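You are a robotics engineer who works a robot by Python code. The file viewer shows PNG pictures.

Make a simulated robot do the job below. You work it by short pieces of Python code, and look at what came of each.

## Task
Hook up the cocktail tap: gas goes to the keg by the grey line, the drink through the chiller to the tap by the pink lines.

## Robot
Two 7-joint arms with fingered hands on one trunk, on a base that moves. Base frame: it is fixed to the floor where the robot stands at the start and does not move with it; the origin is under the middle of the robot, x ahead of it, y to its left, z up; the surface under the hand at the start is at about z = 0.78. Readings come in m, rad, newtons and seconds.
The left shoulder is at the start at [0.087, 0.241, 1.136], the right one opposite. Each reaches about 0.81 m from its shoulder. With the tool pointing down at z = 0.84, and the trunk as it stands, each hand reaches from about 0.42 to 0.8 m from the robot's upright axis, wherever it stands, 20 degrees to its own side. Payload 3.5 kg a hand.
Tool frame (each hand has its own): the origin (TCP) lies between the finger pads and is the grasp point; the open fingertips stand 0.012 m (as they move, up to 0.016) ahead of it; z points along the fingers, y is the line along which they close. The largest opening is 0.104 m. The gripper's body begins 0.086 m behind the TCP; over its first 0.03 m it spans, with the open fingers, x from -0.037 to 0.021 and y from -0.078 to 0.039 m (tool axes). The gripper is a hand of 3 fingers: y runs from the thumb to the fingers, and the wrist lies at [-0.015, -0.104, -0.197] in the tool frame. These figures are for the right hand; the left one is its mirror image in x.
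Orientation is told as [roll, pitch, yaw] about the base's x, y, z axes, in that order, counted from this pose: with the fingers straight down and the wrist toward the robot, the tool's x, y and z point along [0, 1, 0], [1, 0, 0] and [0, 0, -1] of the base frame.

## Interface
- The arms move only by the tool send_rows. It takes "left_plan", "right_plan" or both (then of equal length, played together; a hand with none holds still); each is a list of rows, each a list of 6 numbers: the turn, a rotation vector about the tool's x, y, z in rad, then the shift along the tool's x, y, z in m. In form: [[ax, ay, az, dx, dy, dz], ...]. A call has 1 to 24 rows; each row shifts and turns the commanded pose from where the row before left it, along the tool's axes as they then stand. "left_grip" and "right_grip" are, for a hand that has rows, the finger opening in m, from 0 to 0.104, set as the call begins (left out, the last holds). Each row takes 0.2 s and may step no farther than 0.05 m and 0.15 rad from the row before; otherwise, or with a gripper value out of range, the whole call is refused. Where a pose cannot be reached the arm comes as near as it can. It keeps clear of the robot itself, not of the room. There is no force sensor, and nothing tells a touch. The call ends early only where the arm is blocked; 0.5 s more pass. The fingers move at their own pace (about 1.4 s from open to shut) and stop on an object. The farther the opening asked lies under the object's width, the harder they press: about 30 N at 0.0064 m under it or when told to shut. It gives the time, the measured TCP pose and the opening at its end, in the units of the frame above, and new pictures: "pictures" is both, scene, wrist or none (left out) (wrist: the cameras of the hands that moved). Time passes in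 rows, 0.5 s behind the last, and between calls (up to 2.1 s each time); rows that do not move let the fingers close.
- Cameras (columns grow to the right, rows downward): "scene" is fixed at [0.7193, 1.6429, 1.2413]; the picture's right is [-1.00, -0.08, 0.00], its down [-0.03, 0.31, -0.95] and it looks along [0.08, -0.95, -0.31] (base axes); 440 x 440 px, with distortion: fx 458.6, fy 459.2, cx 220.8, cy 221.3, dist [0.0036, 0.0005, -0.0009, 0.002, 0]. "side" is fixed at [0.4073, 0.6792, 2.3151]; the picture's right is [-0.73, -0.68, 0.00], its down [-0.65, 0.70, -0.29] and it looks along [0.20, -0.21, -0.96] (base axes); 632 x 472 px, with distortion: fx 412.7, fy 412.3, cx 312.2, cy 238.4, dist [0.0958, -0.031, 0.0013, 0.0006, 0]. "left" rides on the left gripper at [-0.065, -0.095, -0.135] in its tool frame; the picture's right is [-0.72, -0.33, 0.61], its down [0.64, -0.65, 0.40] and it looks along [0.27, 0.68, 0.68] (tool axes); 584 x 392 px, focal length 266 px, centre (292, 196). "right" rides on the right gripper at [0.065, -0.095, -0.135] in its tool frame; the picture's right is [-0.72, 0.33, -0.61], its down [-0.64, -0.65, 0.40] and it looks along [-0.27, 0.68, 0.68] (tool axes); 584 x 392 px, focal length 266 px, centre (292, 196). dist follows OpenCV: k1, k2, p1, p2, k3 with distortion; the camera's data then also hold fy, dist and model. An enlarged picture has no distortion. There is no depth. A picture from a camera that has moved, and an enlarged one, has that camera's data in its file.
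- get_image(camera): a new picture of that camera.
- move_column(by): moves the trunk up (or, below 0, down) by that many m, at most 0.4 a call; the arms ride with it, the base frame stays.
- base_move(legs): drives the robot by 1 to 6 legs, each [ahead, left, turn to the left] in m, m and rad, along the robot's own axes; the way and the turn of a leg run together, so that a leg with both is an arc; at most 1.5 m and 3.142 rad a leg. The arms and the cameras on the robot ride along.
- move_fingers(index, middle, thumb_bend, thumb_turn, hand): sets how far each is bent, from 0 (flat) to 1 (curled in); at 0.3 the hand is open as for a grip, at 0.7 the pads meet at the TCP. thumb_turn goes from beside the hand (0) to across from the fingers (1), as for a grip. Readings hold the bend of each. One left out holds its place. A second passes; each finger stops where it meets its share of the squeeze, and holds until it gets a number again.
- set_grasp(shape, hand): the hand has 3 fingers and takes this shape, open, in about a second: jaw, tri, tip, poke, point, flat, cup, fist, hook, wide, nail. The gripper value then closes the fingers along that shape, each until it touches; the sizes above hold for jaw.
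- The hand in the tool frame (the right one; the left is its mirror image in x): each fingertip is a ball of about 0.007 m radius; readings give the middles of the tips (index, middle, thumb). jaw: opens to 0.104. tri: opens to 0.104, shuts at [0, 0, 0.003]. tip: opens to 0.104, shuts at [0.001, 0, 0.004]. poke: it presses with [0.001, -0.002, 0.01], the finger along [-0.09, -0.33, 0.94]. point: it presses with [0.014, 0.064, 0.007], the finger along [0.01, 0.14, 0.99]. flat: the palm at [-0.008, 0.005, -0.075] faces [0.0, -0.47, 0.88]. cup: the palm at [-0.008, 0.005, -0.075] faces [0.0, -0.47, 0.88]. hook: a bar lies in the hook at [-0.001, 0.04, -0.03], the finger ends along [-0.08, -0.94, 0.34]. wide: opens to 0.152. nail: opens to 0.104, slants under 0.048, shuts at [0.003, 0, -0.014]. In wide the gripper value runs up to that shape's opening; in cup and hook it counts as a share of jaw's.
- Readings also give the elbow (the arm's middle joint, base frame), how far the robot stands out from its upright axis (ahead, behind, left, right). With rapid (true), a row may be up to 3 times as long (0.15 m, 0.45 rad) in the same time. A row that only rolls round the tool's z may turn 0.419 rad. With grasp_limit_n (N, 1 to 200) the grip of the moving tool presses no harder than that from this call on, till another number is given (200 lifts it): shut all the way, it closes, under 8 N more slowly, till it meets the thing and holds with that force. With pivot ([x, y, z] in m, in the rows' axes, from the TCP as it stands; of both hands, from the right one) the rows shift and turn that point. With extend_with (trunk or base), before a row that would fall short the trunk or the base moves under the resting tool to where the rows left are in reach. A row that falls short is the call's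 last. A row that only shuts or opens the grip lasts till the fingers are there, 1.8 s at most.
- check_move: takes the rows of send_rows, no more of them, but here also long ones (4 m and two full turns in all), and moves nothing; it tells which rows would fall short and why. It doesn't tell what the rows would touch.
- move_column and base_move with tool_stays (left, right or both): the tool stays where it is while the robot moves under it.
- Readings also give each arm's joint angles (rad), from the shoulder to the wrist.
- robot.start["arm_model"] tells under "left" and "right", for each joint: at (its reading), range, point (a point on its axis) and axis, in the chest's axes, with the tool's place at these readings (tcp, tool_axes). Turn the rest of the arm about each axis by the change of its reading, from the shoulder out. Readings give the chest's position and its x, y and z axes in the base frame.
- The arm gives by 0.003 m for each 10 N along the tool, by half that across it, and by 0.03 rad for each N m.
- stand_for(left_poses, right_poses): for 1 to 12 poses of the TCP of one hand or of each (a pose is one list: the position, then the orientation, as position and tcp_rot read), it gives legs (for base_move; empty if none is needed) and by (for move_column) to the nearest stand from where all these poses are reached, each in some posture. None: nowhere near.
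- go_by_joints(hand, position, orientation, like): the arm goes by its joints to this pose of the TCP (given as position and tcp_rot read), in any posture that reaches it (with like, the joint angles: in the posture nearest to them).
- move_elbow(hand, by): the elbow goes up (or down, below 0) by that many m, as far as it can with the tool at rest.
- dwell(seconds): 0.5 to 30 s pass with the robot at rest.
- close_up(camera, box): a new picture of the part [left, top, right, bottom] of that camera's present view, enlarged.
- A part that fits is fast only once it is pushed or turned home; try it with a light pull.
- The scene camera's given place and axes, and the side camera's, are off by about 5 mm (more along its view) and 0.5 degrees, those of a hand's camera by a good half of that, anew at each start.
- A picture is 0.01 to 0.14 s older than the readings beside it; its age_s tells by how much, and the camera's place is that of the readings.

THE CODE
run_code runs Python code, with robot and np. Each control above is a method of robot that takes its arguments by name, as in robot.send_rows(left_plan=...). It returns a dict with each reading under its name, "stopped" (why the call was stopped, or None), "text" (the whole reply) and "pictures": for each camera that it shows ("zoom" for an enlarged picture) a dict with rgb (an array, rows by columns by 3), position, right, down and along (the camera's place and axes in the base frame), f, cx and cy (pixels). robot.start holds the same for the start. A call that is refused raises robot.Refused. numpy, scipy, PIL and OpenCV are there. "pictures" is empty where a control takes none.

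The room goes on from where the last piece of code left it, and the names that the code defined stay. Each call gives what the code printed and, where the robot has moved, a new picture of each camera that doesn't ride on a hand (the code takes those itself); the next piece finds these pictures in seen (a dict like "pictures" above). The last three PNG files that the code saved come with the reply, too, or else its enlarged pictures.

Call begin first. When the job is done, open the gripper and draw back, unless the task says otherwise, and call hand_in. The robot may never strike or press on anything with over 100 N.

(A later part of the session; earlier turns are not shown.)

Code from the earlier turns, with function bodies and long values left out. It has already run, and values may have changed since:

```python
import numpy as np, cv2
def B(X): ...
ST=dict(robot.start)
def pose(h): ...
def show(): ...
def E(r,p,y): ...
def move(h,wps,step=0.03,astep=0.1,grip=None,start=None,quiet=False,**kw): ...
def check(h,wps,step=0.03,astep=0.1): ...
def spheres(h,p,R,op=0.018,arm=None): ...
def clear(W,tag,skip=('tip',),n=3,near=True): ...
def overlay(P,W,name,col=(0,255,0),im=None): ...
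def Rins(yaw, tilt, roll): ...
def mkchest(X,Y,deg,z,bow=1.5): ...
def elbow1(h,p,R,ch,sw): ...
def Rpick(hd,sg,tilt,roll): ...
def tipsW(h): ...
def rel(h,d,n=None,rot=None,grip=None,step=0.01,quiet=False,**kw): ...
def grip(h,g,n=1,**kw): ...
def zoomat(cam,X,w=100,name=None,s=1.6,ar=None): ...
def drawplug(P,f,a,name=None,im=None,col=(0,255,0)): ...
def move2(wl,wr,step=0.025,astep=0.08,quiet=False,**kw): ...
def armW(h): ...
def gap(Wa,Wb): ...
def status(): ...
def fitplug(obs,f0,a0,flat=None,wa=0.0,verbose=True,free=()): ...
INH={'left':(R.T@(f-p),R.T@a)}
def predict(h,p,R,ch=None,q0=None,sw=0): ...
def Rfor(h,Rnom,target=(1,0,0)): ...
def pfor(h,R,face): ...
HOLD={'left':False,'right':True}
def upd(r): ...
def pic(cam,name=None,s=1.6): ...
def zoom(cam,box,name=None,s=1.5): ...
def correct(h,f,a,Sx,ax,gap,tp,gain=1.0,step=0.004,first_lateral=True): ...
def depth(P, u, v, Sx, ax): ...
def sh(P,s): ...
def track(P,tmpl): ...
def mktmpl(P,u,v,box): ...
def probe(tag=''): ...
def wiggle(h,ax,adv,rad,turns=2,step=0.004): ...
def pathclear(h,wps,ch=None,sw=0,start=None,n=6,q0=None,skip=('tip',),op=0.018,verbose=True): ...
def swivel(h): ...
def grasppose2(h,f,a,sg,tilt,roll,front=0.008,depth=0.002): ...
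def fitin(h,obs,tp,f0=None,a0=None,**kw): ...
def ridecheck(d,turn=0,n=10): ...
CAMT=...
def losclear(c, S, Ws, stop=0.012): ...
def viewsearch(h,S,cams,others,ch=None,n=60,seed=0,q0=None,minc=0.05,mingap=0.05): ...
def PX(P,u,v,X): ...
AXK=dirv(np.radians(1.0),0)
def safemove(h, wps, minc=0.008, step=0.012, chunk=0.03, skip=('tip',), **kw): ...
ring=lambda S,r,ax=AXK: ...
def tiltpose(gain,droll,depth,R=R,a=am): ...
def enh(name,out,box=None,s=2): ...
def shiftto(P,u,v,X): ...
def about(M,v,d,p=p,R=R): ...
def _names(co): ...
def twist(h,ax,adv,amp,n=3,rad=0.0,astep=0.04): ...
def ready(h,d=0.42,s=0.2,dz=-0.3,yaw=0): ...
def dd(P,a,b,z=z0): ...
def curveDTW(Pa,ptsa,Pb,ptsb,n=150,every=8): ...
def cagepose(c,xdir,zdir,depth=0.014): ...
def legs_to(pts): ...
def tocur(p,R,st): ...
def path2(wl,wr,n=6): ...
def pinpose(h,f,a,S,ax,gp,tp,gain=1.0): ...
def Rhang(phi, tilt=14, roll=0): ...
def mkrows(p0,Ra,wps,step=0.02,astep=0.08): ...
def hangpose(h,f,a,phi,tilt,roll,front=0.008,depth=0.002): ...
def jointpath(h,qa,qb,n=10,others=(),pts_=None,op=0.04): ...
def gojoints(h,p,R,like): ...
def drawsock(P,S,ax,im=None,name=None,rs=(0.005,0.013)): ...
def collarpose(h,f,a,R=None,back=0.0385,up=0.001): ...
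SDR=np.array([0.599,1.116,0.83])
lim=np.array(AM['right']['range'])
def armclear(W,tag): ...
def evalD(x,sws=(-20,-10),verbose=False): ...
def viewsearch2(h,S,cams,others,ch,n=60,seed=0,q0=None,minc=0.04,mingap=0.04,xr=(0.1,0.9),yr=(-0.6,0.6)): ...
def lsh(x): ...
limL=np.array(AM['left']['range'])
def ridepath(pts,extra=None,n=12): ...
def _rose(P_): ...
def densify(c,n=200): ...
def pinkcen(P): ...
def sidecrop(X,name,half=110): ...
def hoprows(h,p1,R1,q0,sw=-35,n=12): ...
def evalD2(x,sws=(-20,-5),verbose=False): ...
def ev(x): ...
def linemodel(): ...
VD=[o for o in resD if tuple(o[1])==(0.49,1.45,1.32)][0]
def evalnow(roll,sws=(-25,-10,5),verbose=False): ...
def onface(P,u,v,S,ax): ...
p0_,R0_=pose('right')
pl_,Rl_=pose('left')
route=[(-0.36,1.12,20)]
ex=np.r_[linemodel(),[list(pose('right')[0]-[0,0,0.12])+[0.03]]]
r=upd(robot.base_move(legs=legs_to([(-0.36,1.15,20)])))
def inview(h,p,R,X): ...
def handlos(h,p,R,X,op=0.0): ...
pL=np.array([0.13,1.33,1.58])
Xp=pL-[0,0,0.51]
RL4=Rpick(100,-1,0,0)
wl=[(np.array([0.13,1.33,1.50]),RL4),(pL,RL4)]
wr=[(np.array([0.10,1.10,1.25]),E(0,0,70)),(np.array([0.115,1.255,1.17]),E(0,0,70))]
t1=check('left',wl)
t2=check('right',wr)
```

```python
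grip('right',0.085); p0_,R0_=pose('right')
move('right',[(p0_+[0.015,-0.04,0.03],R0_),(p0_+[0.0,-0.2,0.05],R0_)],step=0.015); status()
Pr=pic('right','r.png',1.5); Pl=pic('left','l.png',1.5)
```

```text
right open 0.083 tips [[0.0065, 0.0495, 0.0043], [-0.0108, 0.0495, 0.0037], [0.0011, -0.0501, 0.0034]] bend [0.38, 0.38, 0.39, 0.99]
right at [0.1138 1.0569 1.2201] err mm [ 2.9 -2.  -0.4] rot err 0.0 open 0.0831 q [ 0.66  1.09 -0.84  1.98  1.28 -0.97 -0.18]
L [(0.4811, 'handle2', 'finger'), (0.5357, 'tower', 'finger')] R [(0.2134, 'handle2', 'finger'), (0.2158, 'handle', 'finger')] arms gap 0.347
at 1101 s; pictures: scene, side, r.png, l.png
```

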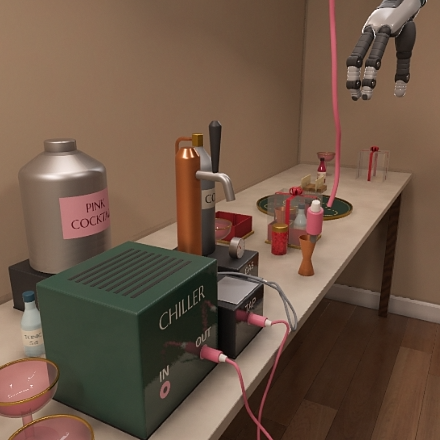

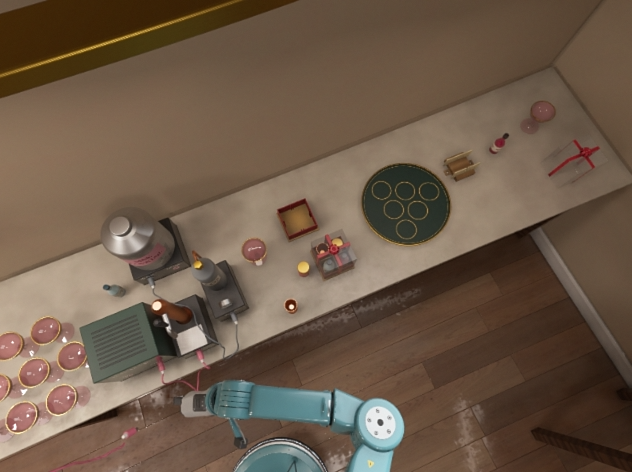

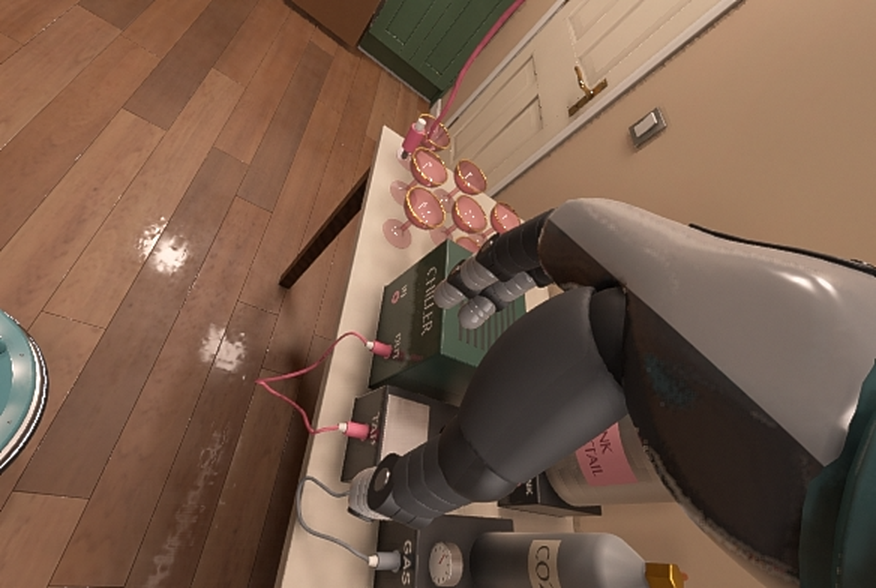

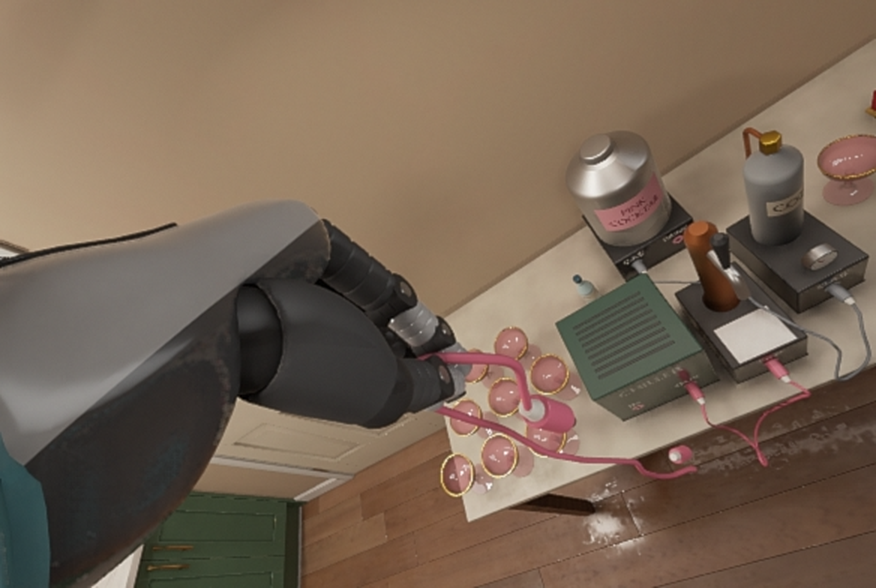

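```python
upd(robot.dwell(seconds=5))
Zs2=zoom('scene',[275,170,355,250],'zs.png',1.5); Za=zoom('right',[235,55,335,122],'za.png',1.5); Zc=zoom('left',[405,275,505,342],'zc.png',1.5)
```

```text
at 1110 s; pictures: scene, side, zs.png, za.png, zc.png
```

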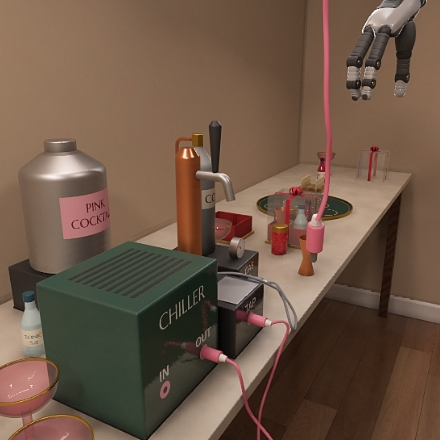

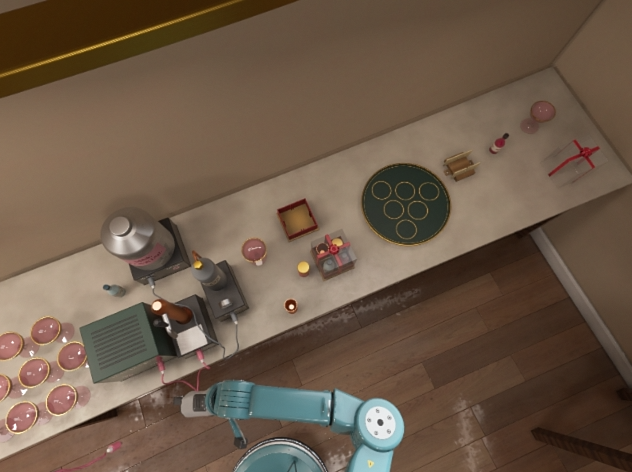

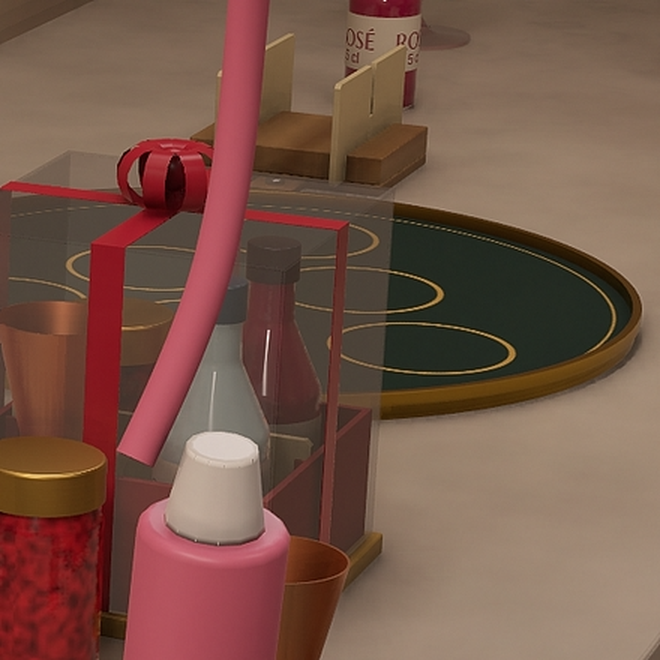

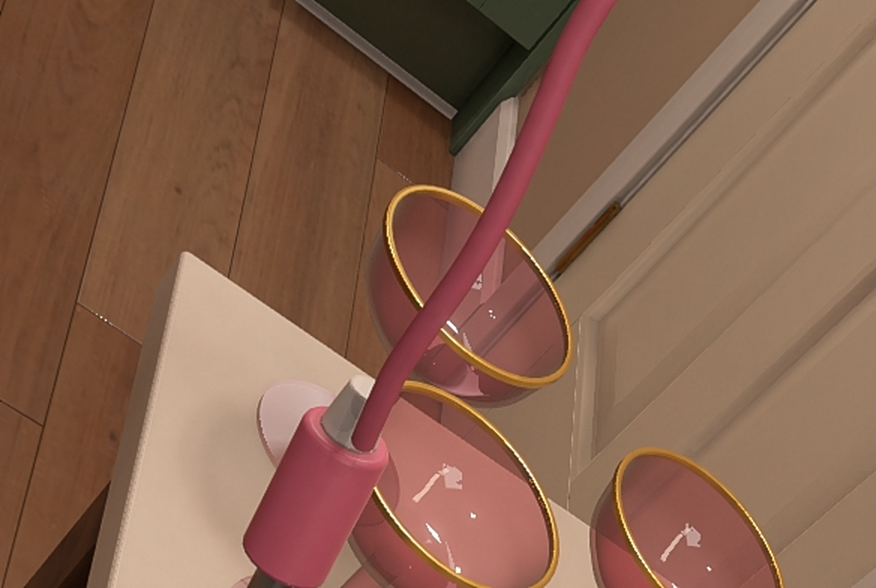

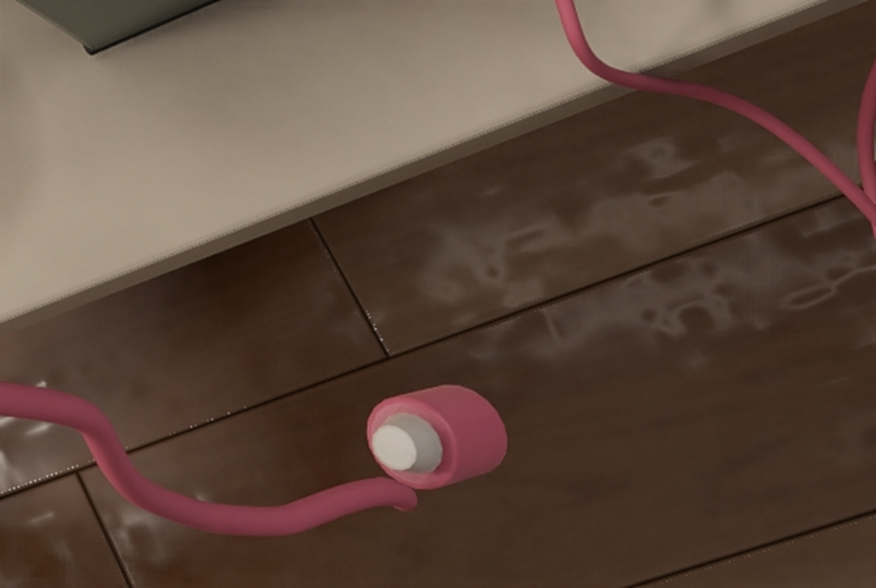

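```python
fE=np.array([0.128,1.352,1.055])
grip('right',0.046)
pG,RG,appG=hangpose('right',fE,np.array([0,0,-1.]),80,12,-4,depth=0.001)
pre=pG-appG*0.13+[-0.03,-0.01,0.03]
qb,err,W,tag=predict('right',pre,RG,None,[.3,.5,-1.1,1.4,1.8,.7,.2],-35); print(qb.round(2),err,predict('right',pG,RG,None,qb,-35)[:2])
Wdang=np.array([[fE[0],fE[1],z,0.012] for z in np.arange(1.04,1.56,0.01)])
jointpath('right',ST['right_joint angles'],qb,n=6,others=(armW('left')[0],Wdang))
upd(robot.dwell(seconds=20))
r=gojoints('right',pre,RG,qb); status()
upd(robot.dwell(seconds=30))
cs_=[]
for i in range(3):
    Za=zoomat('right',fE+[0,0,0.01],130,'za.png',1.5); cs_.append(pinkcen(Za)); upd(robot.dwell(seconds=0.5))
print(cs_); Zc=zoomat('left',fE+[0,0,0.02],98,'zc.png',1.5); Zs2=zoomat('scene',fE+[0,0,0.02],90,'zs.png',1.5)
```

```text
right open 0.0457 tips [[0.0059, 0.029, 0.0041], [-0.0088, 0.0299, 0.0041], [0.0, -0.0298, 0.0035]] bend [0.53, 0.52, 0.52, 1.0]
[ 0.18  0.56 -1.1   1.55  1.73  0.65  0.34] 1.0820992260511652e-06 (array([ 0.5446,  0.0936, -1.3608,  0.8419,  1.7327,  0.6844,  0.6082]), np.float64(2.8281470505828043e-06))
0.0 [0.114 1.057 1.219] [(0.2083, 'handle2', 'finger')] [np.float64(0.348), np.float64(0.23)] plugdir [ 0.91 -0.33 -0.24]
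0.17 [0.096 1.121 1.198] [(0.2104, 'handle', 'finger')] [np.float64(0.335), np.float64(0.178)] plugdir [ 0.82 -0.33 -0.46]
0.33 [0.084 1.172 1.186] [(0.2149, 'handle2', 'finger')] [np.float64(0.334), np.float64(0.135)] plugdir [ 0.69 -0.31 -0.66]
0.5 [0.079 1.207 1.175] [(0.2097, 'handle', 'finger')] [np.float64(0.346), np.float64(0.108)] plugdir [ 0.51 -0.25 -0.82]
0.67 [0.08  1.225 1.16 ] [(0.1968, 'handle', 'finger')] [np.float64(0.371), np.float64(0.097)] plugdir [ 0.33 -0.17 -0.93]
0.83 [0.08  1.226 1.136] [(0.187, 'handle', 'finger')] [np.float64(0.371), np.float64(0.102)] plugdir [ 0.15 -0.07 -0.99]
1.0 [0.075 1.212 1.105] [(0.1914, 'handle', 'finger')] [np.float64(0.371), np.float64(0.124)] plugdir [ 0.01  0.03 -1.  ]
None [0.0756 1.2113 1.1033] 0.3 [ 0.15  0.55 -1.05  1.55  1.7   0.61  0.35] 0.0459
L [(0.4811, 'handle2', 'finger'), (0.5357, 'tower', 'finger')] R [(0.198, 'handle', 'finger'), (0.2286, 'chiller', 'finger')] arms gap 0.371
[array([381.2, 228.7]), array([380.9, 229. ]), array([379.6, 229.7])]
at 1168 s; pictures: scene, side, za.png, zc.png, zs.png
```

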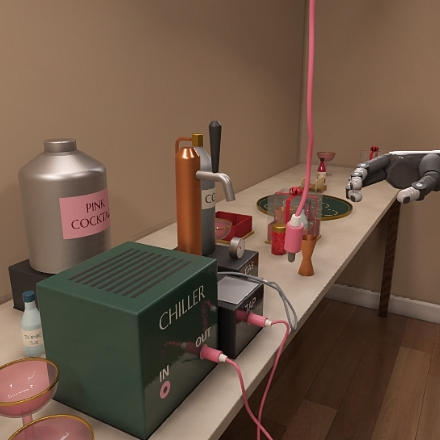

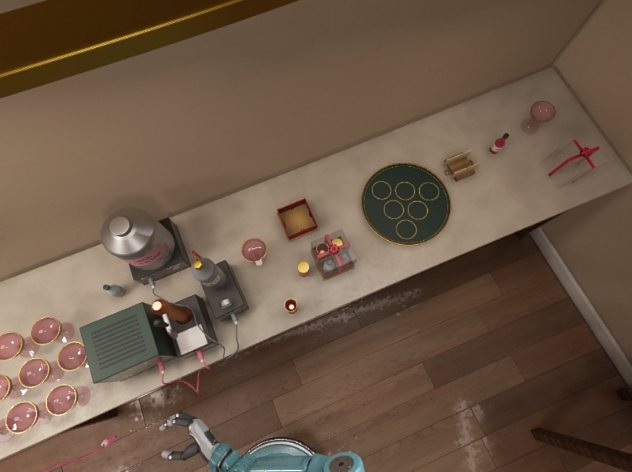

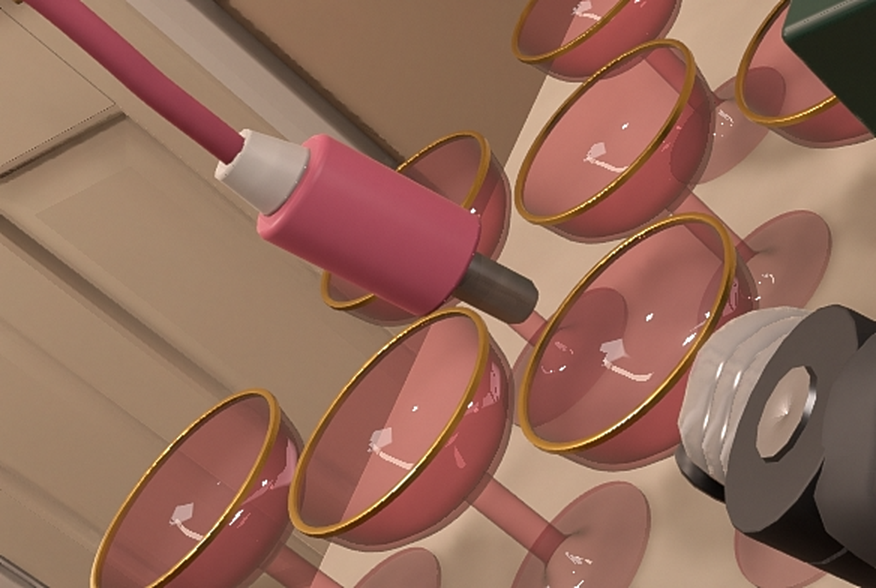

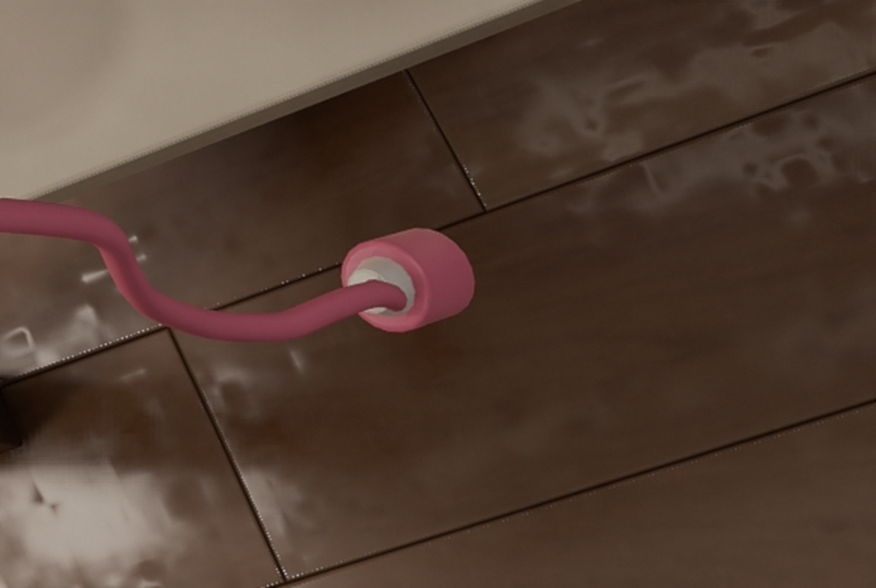

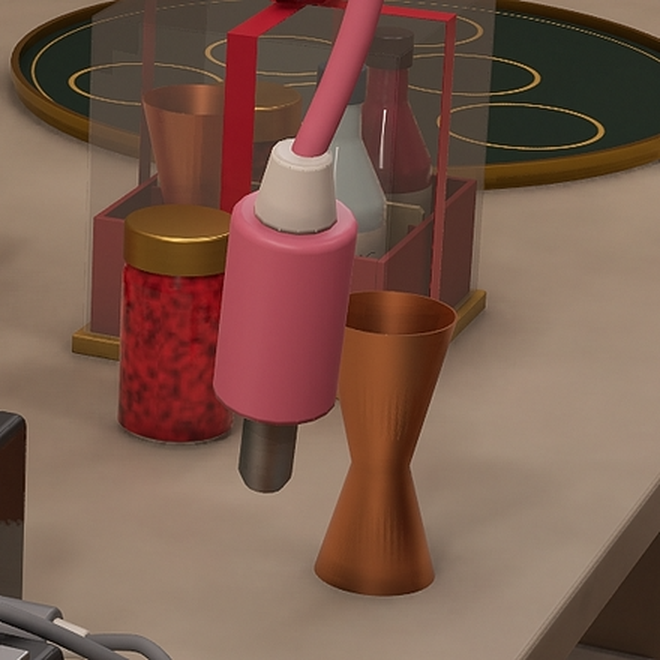

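```python
o1=[(Za,'b',328,137),(Za,'b',400,176),(Za,'b',474,217),(Za,'b',264,240),(Za,'b',340,277),(Za,'b',415,314),(Za,'fc',479,235),(Za,'fc',462,280),(Za,'fc',435,310),(Za,-0.040,233,155),(Za,'p',478,253),(Za,'p',528,278),(Za,'p',453,296),(Za,'p',508,321),
(Zc,-0.040,375,292),(Zc,'fc',474,275),(Zc,'fc',455,240),(Zc,'fc',455,313),(Zc,'b',395,233),(Zc,'b',430,323),(Zc,'rc',342,275),(Zc,'rc',392,332),
(Zs2,'b',232,220),(Zs2,'b',214,385),(Zs2,'b',356,235),(Zs2,'b',336,400),(Zs2,-0.040,304,154),(Zs2,'p',242,420),(Zs2,'p',239,470),(Zs2,'p',297,426),(Zs2,'p',292,476),(Zs2,'fc',275,423)]
fE1,aE1=fitplug(o1,fE,np.array([0.05,0,-1.]),free=(Zs2,))
pG,RG,appG=hangpose('right',fE1,aE1,82,12,-4,front=0.008,depth=0.0005); print(pG,appG)
wr=[(pG-appG*0.07,RG),(pG-appG*0.02,RG),(pG,RG)]; pathclear('right',wr,sw=-35); t=check('right',wr)
move('right',wr[:2],step=0.01,astep=0.05); upd(robot.dwell(seconds=6))
Za=zoom('right',[190,170,370,300],'za.png',1.5); Zc=zoomat('left',fE1+[0,0,0.02],98,'zc.png',1.5); Zs2=zoomat('scene',fE1+[0,0,0.02],110,'zs.png',1.5)
overlay(Za,tipsW('right'),'za.png',im=drawplug(Za,fE1,aE1)); overlay(Zc,tipsW('right'),'zc.png',im=drawplug(Zc,fE1,aE1));
```

```text
face [0.1333 1.3518 1.0657] axis [ 0.134  -0.1494 -0.9797] heading -48.1 elev -78.4 rms mm 0.66 shift [[ 20.5577 -67.1687 -17.7417]]
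[0.1301 1.3524 1.0853] [ 0.1478  0.9806 -0.1285]
[0.12  1.284 1.094] (0.1733, 'handle', 'finger') ikerr 0.0 q [ 0.42  0.37 -1.23  1.27  1.81  0.65  0.19]
[0.127 1.333 1.088] (0.1747, 'handle', 'finger') ikerr 0.0 q [ 0.52  0.21 -1.32  1.05  1.82  0.68  0.26]
[0.13  1.352 1.085] (0.1746, 'chiller', 'finger') ikerr 0.0 q [ 0.56  0.13 -1.35  0.94  1.81  0.68  0.31]
every row is in reach
right fingertips at the last pose, as now bent (base frame): [[0.702, 1.167, 1.095], [0.701, 1.161, 1.079], [0.652, 1.199, 1.08]]
right at [0.1274 1.3333 1.0884] err mm [-0.2 -0.5 -0.6] rot err 0.39 open 0.0459 q [ 0.4   0.16 -1.08  1.05  1.64  0.56  0.21]
at 1177 s; pictures: scene, side, zs.png, za.png, zc.png
```

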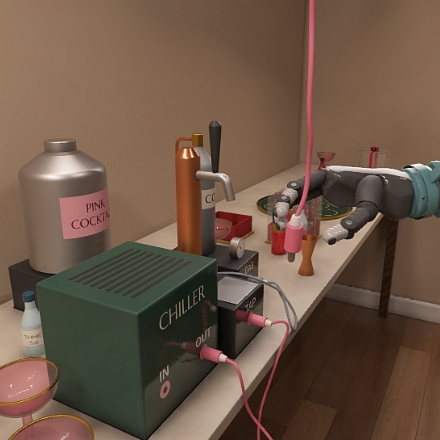

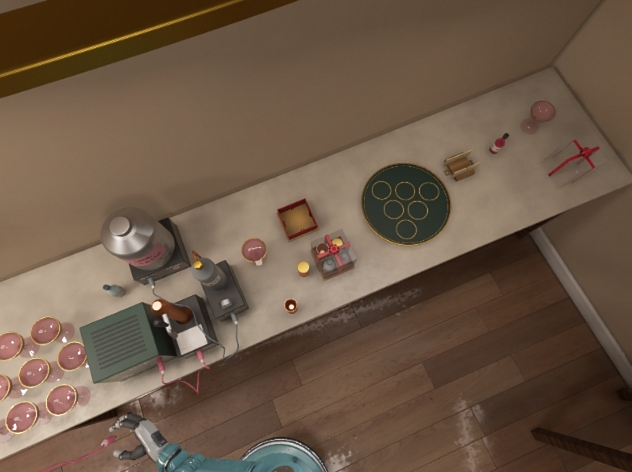

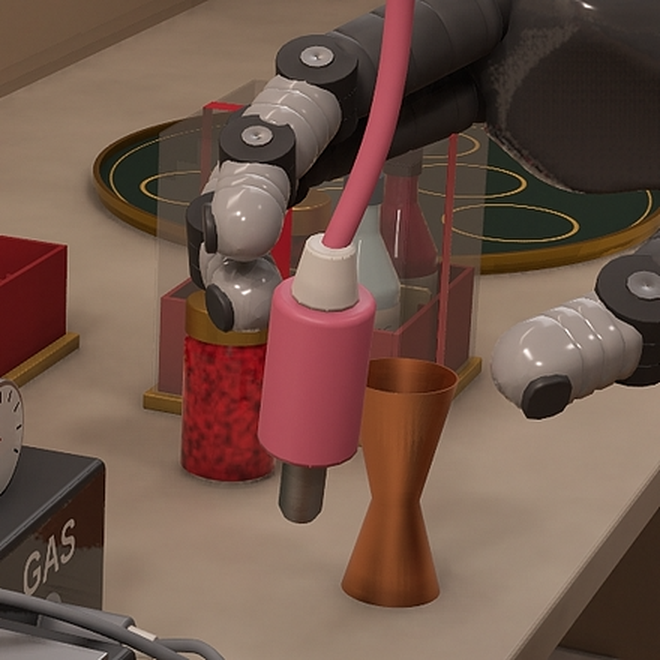

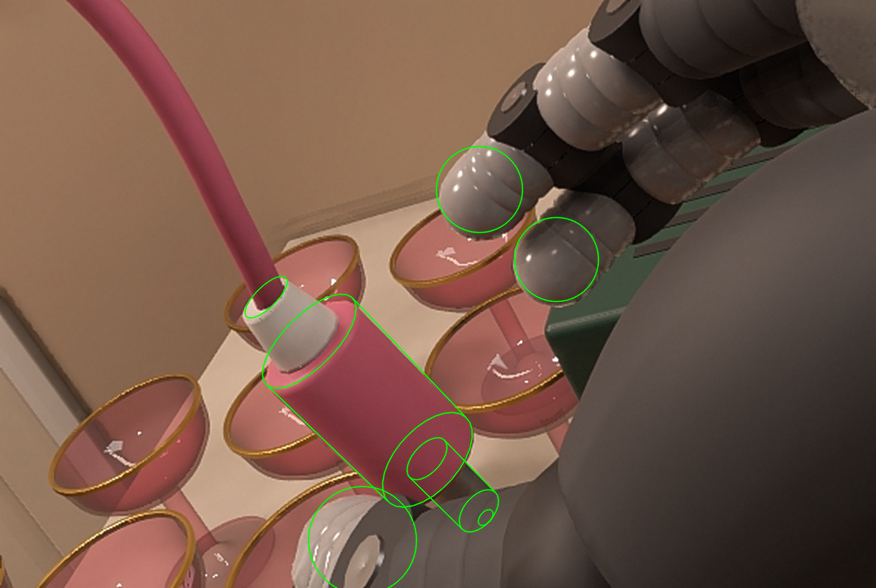

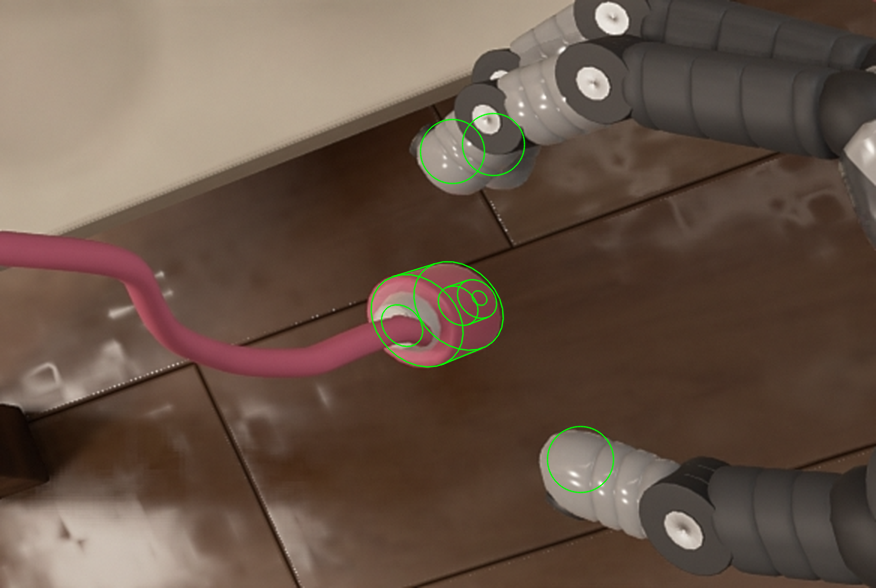

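```python
move('right',[(pG,RG)],step=0.007); grip('right',0.034,n=1,grasp_limit_n=10); print((pose('right')[0]-pG)*1000); upd(robot.dwell(seconds=2))
Za=zoom('right',[225,200,405,330],'za.png',1.5); Zc=zoomat('left',fE1+[0,0,0.02],60,'zc.png',1.5)
overlay(Za,tipsW('right'),'za.png',im=drawplug(Za,fE1,aE1)); overlay(Zc,tipsW('right'),'zc2.png',im=drawplug(Zc,fE1,aE1));
t_=tipsW('right')[:,:3]-fE1; print('deep',t_@appG*1000,'along',t_@aE1*1000,'side',t_@np.cross(aE1,appG)*1000)
```

```text
right at [0.1305 1.3527 1.0862] err mm [-0.4 -0.3 -0.9] rot err 0.5 open 0.0459 q [ 0.44  0.09 -1.09  0.95  1.61  0.55  0.27]
right open 0.0312 tips [[0.0066, 0.0227, 0.0039], [-0.0103, 0.0241, 0.004], [0.0009, -0.023, 0.0026]] bend [0.58, 0.57, 0.58, 1.0]
[ 0.4603 -0.1352  0.9328]
deep [ 0.7107 -2.8561  1.9966] along [-24.9323  -8.6862 -19.3361] side [ 24.6285  25.7489 -23.7459]
at 1181 s; pictures: scene, side, zc.png, za.png, zc2.png
```

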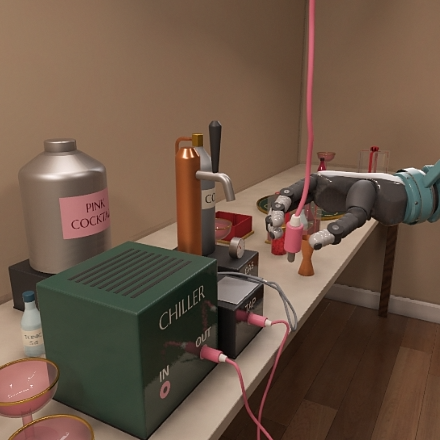

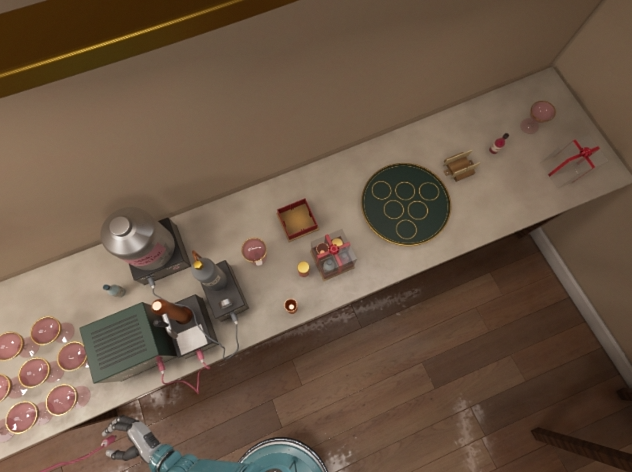

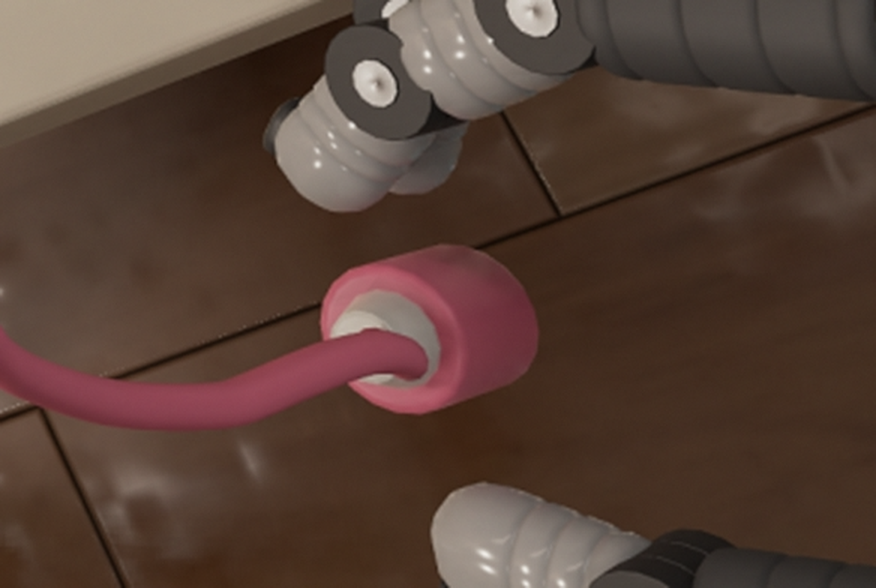

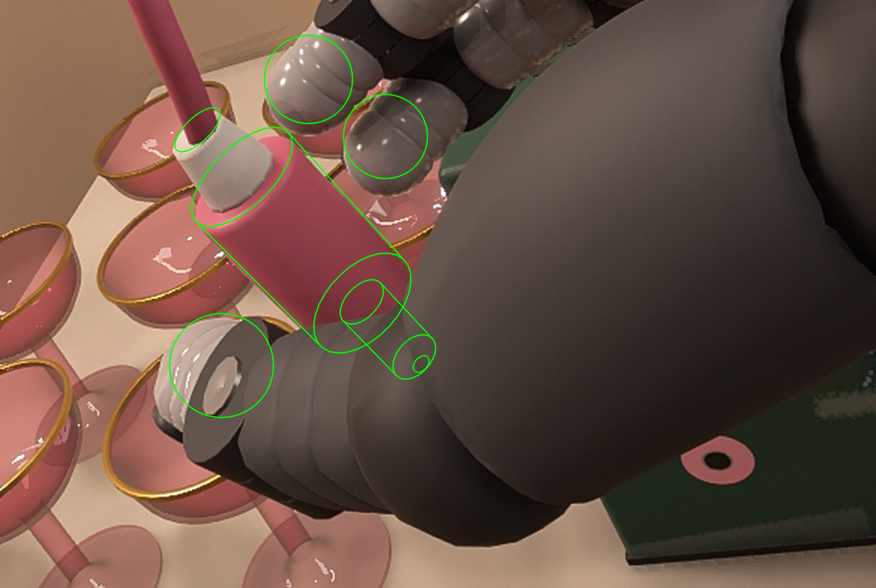

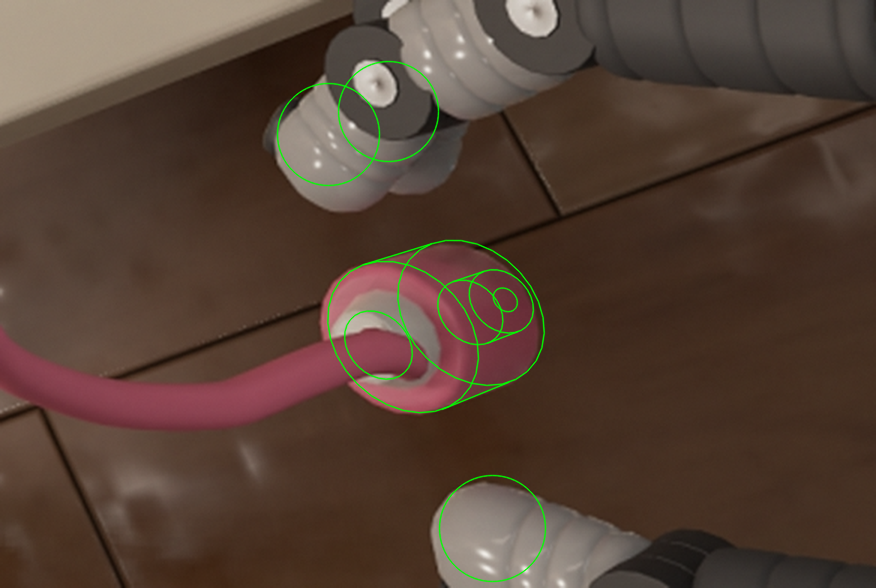

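```python
rel('right',aE1*0.001+appG*0.0007,n=1); grip('right',0.0,n=1,grasp_limit_n=10); grip('right',0.0,n=2); HOLD['right']=True
Za=zoom('right',[225,200,405,330],'za.png',1.5); Zc=zoomat('left',fE1+[0,0,0.02],60,'zc.png',1.5); Zs2=zoomat('scene',fE1+[0,0,0.02],110,'zs.png',1.5); tpG=pose('right')
```

```text
right at [0.1303 1.3522 1.0849] err mm [0.6 0.6 0.2] rot err 0.0 open 0.0332 q [ 0.45  0.09 -1.1   0.94  1.6   0.55  0.28]
right open 0.0138 tips [[0.0054, 0.0121, 0.0039], [-0.0106, 0.0127, 0.0044], [-0.0005, -0.0155, 0.0033]] bend [0.66, 0.65, 0.64, 1.0]
right open 0.0136 tips [[0.0054, 0.0121, 0.0039], [-0.0104, 0.0126, 0.0037], [0.0, -0.0152, 0.0026]] bend [0.66, 0.66, 0.64, 1.0]
at 1184 s; pictures: scene, side, za.png, zc.png, zs.png
```

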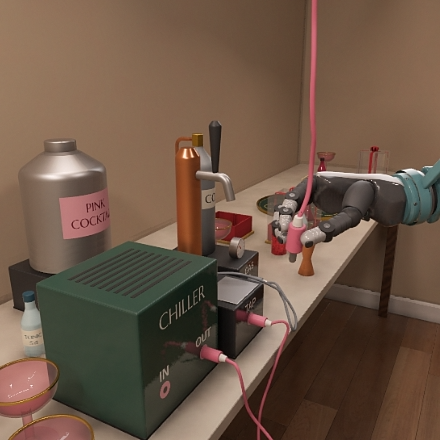

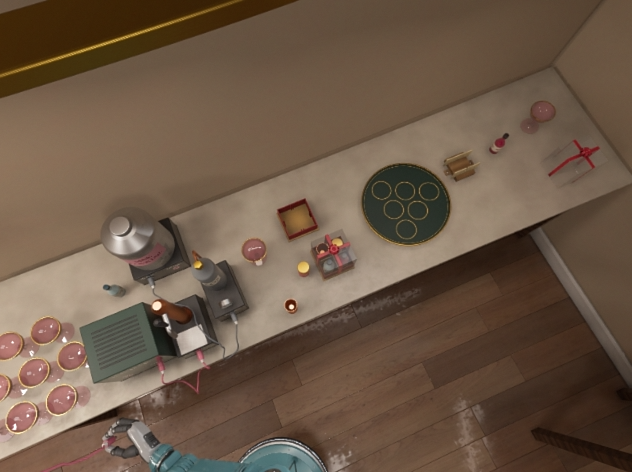

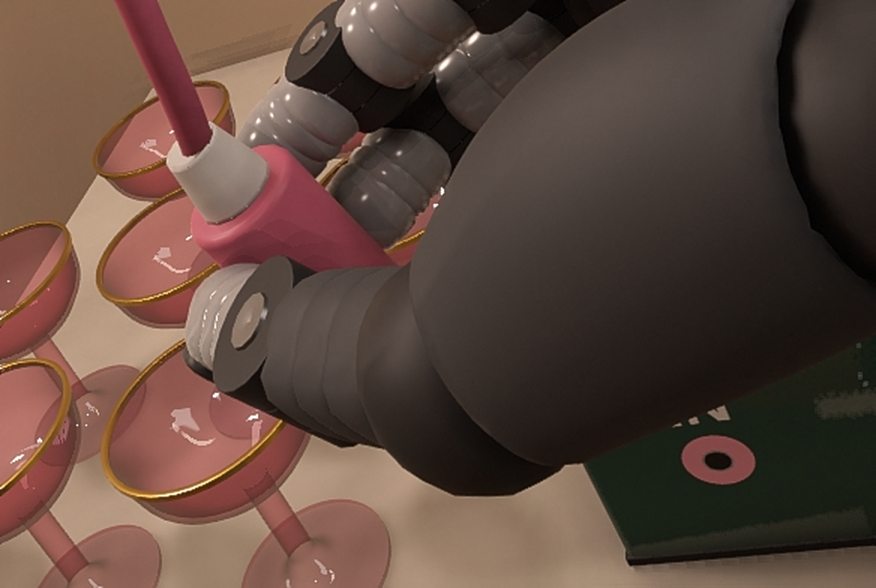

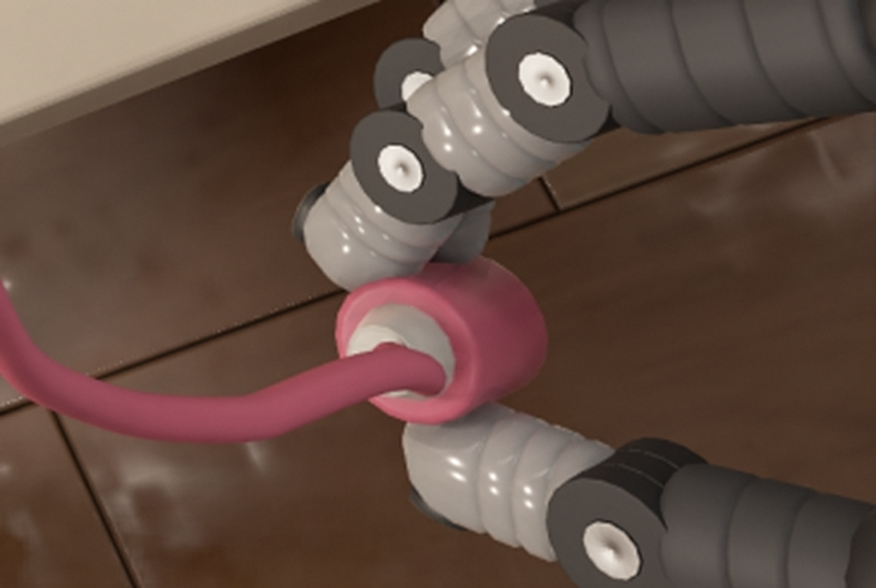

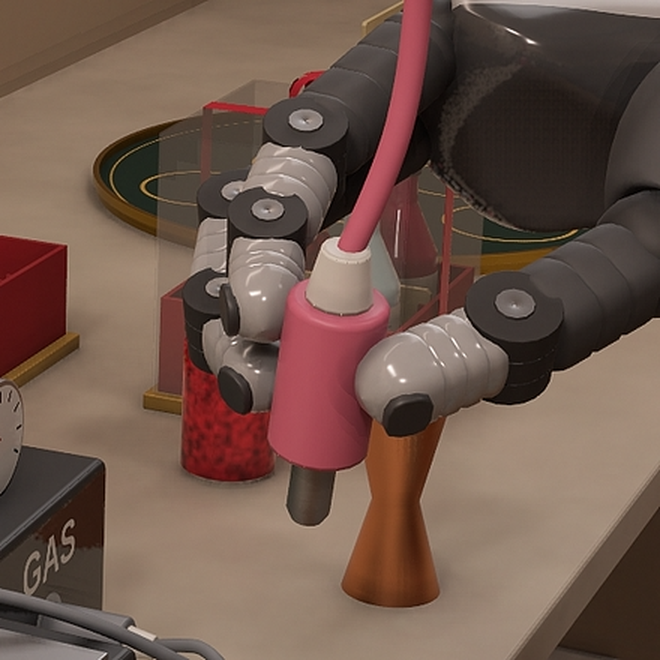

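```python
tw=tipsW('right')
Zs3=shiftto(Zs2,401,377,tw[2,:3]); Zc3=shiftto(Zc,362,232,tw[0,:3])
obs=[(Za,-0.040,191,143),(Za,'b',290,152),(Za,'b',340,210),(Za,'b',390,262),(Za,'b',198,245),(Za,'b',216,264),(Za,'rc',191,222),(Za,'rc',270,145),
(Zs3,'b',286,305),(Zs3,'b',269,435),(Zs3,'b',389,315),(Zs3,'b',368,445),(Zs3,-0.040,345,249),(Zs3,'p',291,465),(Zs3,'p',286,505),(Zs3,'p',335,473),(Zs3,'p',330,512),(Zs3,'fc',318,469),
(Zc3,-0.040,390,360),(Zc3,'fc',547,335),(Zc3,'fc',520,275),(Zc3,'b',420,268),(Zc3,'b',490,403),(Zc3,'rc',336,330),(Zc3,'rc',430,423)]
f,a=fitin('right',obs,tpG,f0=fE1,a0=aE1); print('tilt',np.degrees(np.arcsin(INH['right'][1][2])))
overlay(Zs3,tw,'zs2.png',im=drawplug(Zs3,f,a))
def evalD2(x,sws=(-12,10),verbose=False):
    X,Y,deg,z,roll=x; R_=Rfor('right',Rins(90,10,roll),AXK); p0_=pfor('right',R_,SDR-AXK*0.007); ch=mkchest(X,Y,deg,z)
    if elbow1('right',p0_,R_,ch,-15) is None: return -1
    q=[0.2,0.5,-0.7,0.8,0.8,-0.5,-0.9]; m=9
    for p_ in (p0_,p0_-AXK*0.024):
        for sw in sws:
            q,err,W,tag=predict('right',p_,R_,ch,q,sw)
            if err>0.002: return -1
            c=clear(W,tag,skip=('tip','finger','thumb'),n=3); mg=np.minimum(q-lim[:,0],lim[:,1]-q).min()
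            if verbose: print(p_.round(3),sw,c,q.round(2))
            m=min(m,c[0][0]-max(0,0.6-q[3])*0.05-max(0,0.3-mg)*0.05-max(0,0.33-abs(q[5]))*0.05)
    return m
def ev(x): return evalD2(x)-max(0,np.linalg.norm(lsh(x)-np.array([0.53,1.35,1.30]))-0.665)*0.5
rng=np.random.default_rng(1); x=np.array([0.06,1.2,45,1.525,24.]); best=ev(x); print(best); sg_=np.array([0.01,0.025,4,0.015,1.5])
for i in range(250):
    y=x+rng.normal(size=5)*sg_*rng.choice([0.3,1]); y[0]=min(y[0],0.062); v=ev(y)
    if v>best: best=v;x=y
print(best,x.round(3)); evalD2(x,sws=(-12,10),verbose=True); xD=x
```

```text
face [0.1324 1.3523 1.0641] axis [ 0.1544 -0.1551 -0.9758] heading -45.1 elev -77.4 rms mm 0.52 shift []
in hand (array([-0.0195, -0.0013,  0.0072]), array([-0.9778,  0.0302,  0.2073]))
right along [-24.5888  -9.1658 -20.4025] above axis [-1.82    1.6527  0.396 ] radial [14.2445 14.2361 13.3318]
tilt 11.964681197008794
0.0101
0.0202 [ 0.058  1.226 38.644  1.526 26.038]
[0.571 1.119 0.832] -12 [(0.0204, 'keg', 'flange'), (0.0243, 'kegbase', 'palm'), (0.0271, 'tower', 'fore')] [ 0.34  0.52 -0.85  0.66  1.03 -0.47 -1.05]
[0.571 1.119 0.832] 10 [(0.0204, 'keg', 'flange'), (0.0243, 'kegbase', 'palm'), (0.0316, 'co2', 'fore')] [ 0.46  0.58 -1.28  0.66  1.27 -0.35 -0.92]
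[0.547 1.118 0.832] -12 [(0.0202, 'tower', 'fore'), (0.0208, 'co2', 'fore'), (0.025, 'valve', 'fore')] [ 0.25  0.56 -0.82  0.83  0.85 -0.49 -0.86]
[0.547 1.118 0.832] 10 [(0.0214, 'tower', 'cam'), (0.0242, 'co2', 'fore'), (0.0293, 'valve', 'fore')] [ 0.41  0.63 -1.27  0.83  0.99 -0.36 -0.62]
at 1184 s; pictures: zs2.png
```

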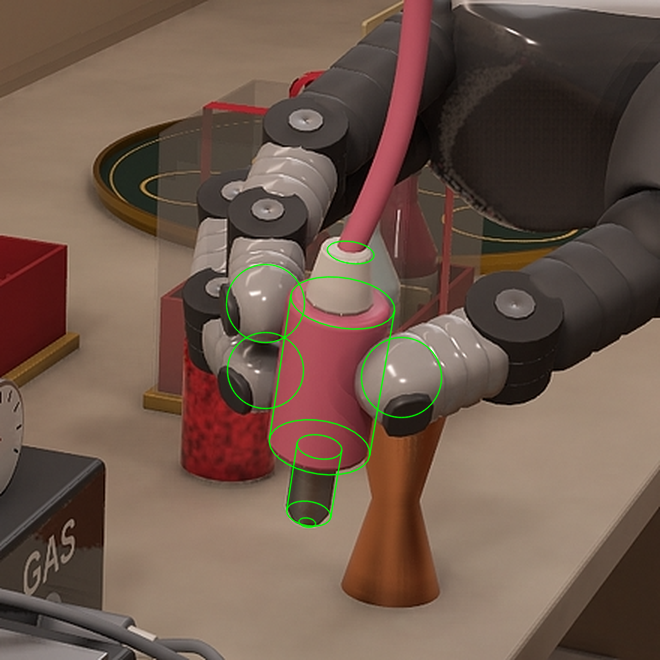

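```python
STD=(0.058,1.222,39,1.526); chD=mkchest(*STD); RD=Rfor('right',Rins(90,10,26),AXK); pD=pfor('right',RD,SDR-AXK*0.007)
qD,err,WD,tagD=predict('right',pD-AXK*0.012,RD,chD,[0.3,0.5,-0.9,0.8,0.9,-0.45,-0.9],0)
out=[]; rng=np.random.default_rng(0); tgt=SDR-AXK*0.005
for i in range(6000):
    p_=np.array([rng.uniform(0.53,0.6),rng.uniform(1.27,1.38),rng.uniform(1.1,1.24)]); hd,tilt,roll=rng.uniform(-40,170),rng.uniform(-30,45),rng.uniform(-35,40)
    R_=Rpick(hd,-1,tilt,roll)
    if R_[2,2]>-0.66 or elbow1('left',p_,R_,chD,-20) is None: continue
    uv=inview('left',p_,R_,tgt)
    if not(30<uv[0]<555 and 25<uv[1]<368) or handlos('left',p_,R_,tgt)<0.012: continue
    c_=p_+R_@CAMT['left'][0]; lo=losclear(c_,tgt,[WD])
    if lo[0]<-0.004: continue
    q,err,W,tag=predict('left',p_,R_,chD,[1.2,-0.1,-1.3,0.8,1.3,-1.0,-0.6+hd*0.015],-15)
    if err>0.002 or np.minimum(q-limL[:,0],limL[:,1]-q).min()<0.1 or q[3]<0.5: continue
    out.append((round(float(p_[0]+0.03*R_[0,0]),3),p_.round(3),np.round([hd,tilt,roll]),c_.round(3),uv.round(),np.round(lo,3),q.round(2),round(gap(W,WD),3)))
print(len(out))
for o in sorted(out,key=lambda o:-o[0])[:14]: print(o)
outV=sorted(out,key=lambda o:-o[0])
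```

```text
49
(0.586, array([0.594, 1.361, 1.203]), array([109., -29.,  -2.]), array([0.495, 1.337, 1.349]), array([502., 367.]), array([0.005, 0.018]), array([ 1.21, -0.21, -1.55,  0.9 ,  0.9 , -0.62,  1.13]), np.float64(0.236))
(0.584, array([0.58, 1.38, 1.17]), array([ 85., -15., -11.]), array([0.457, 1.362, 1.297]), array([553., 269.]), array([-0.002,  0.021]), array([ 1.16, -0.18, -1.56,  0.84,  1.17, -0.49,  0.36]), np.float64(0.239))
(0.579, array([0.567, 1.368, 1.239]), array([66.,  1., -3.]), array([0.446, 1.348, 1.367]), array([514., 188.]), array([-0.003,  0.021]), array([ 1.32, -0.23, -1.47,  0.93,  1.19, -0.83,  0.07]), np.float64(0.258))
(0.578, array([0.555, 1.285, 1.23 ]), array([-11.,  41., -13.]), array([0.44 , 1.415, 1.266]), array([534., 191.]), array([-0.004,  0.022]), array([ 1.21, -0.25, -1.54,  0.76,  2.29, -0.78, -2.13]), np.float64(0.171))
(0.577, array([0.56 , 1.379, 1.218]), array([-28.,  35.,  33.]), array([0.463, 1.475, 1.332]), array([305., 147.]), array([0.004, 0.018]), array([ 1.3 , -0.26, -1.49,  0.88,  1.44, -1.04, -2.02]), np.float64(0.228))
(0.574, array([0.555, 1.375, 1.231]), array([ 55., -16., -25.]), array([0.419, 1.441, 1.324]), array([481., 301.]), array([-0.004,  0.022]), array([ 1.21, -0.1 , -1.48,  0.76,  2.29, -0.69, -1.02]), np.float64(0.258))
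(0.574, array([0.563, 1.361, 1.229]), array([69., -6., -2.]), array([0.452, 1.35 , 1.366]), array([485., 210.]), array([-0.002,  0.021]), array([ 1.31, -0.25, -1.48,  0.84,  1.33, -0.82,  0.04]), np.float64(0.245))
(0.573, array([0.554, 1.329, 1.197]), array([-19.,  41.,  20.]), array([0.445, 1.437, 1.286]), array([364., 139.]), array([-0.001,  0.021]), array([ 1.23, -0.25, -1.54,  0.92,  1.57, -0.85, -1.9 ]), np.float64(0.181))
(0.571, array([0.549, 1.378, 1.155]), array([-16.,  35.,  19.]), array([0.441, 1.478, 1.255]), array([328., 146.]), array([-0.   ,  0.021]), array([ 1.19, -0.25, -1.54,  0.74,  1.64, -0.88, -2.  ]), np.float64(0.197))
(0.571, array([0.574, 1.283, 1.232]), array([ 99., -24.,  -6.]), array([0.465, 1.262, 1.371]), array([462., 345.]), array([-0.003,  0.022]), array([ 1.24, -0.28, -1.57,  1.06,  0.78, -0.72,  1.16]), np.float64(0.188))
(0.569, array([0.576, 1.341, 1.168]), array([104., -19.,  -1.]), array([0.484, 1.301, 1.315]), array([520., 305.]), array([0.001, 0.02 ]), array([ 1.17, -0.29, -1.6 ,  0.85,  0.84, -0.71,  1.06]), np.float64(0.2))
(0.568, array([0.559, 1.364, 1.229]), array([ 74., -22.,  -8.]), array([0.448, 1.388, 1.365]), array([455., 275.]), array([-0.  ,  0.02]), array([ 1.26, -0.15, -1.48,  0.84,  1.69, -0.69, -0.1 ]), np.float64(0.25))
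(0.566, array([0.574, 1.351, 1.217]), array([106., -25.,   3.]), array([0.492, 1.324, 1.372]), array([482., 314.]), array([0.005, 0.018]), array([ 1.26, -0.22, -1.52,  0.95,  1.  , -0.8 ,  1.04]), np.float64(0.233))
(0.566, array([0.538, 1.345, 1.215]), array([ 17.,  10., -11.]), array([0.42 , 1.43 , 1.316]), array([424., 216.]), array([-0.004,  0.023]), array([ 1.27, -0.26, -1.48,  0.67,  2.  , -0.93, -1.37]), np.float64(0.214))
at 1184 s; pictures: none, as the robot has not moved
```

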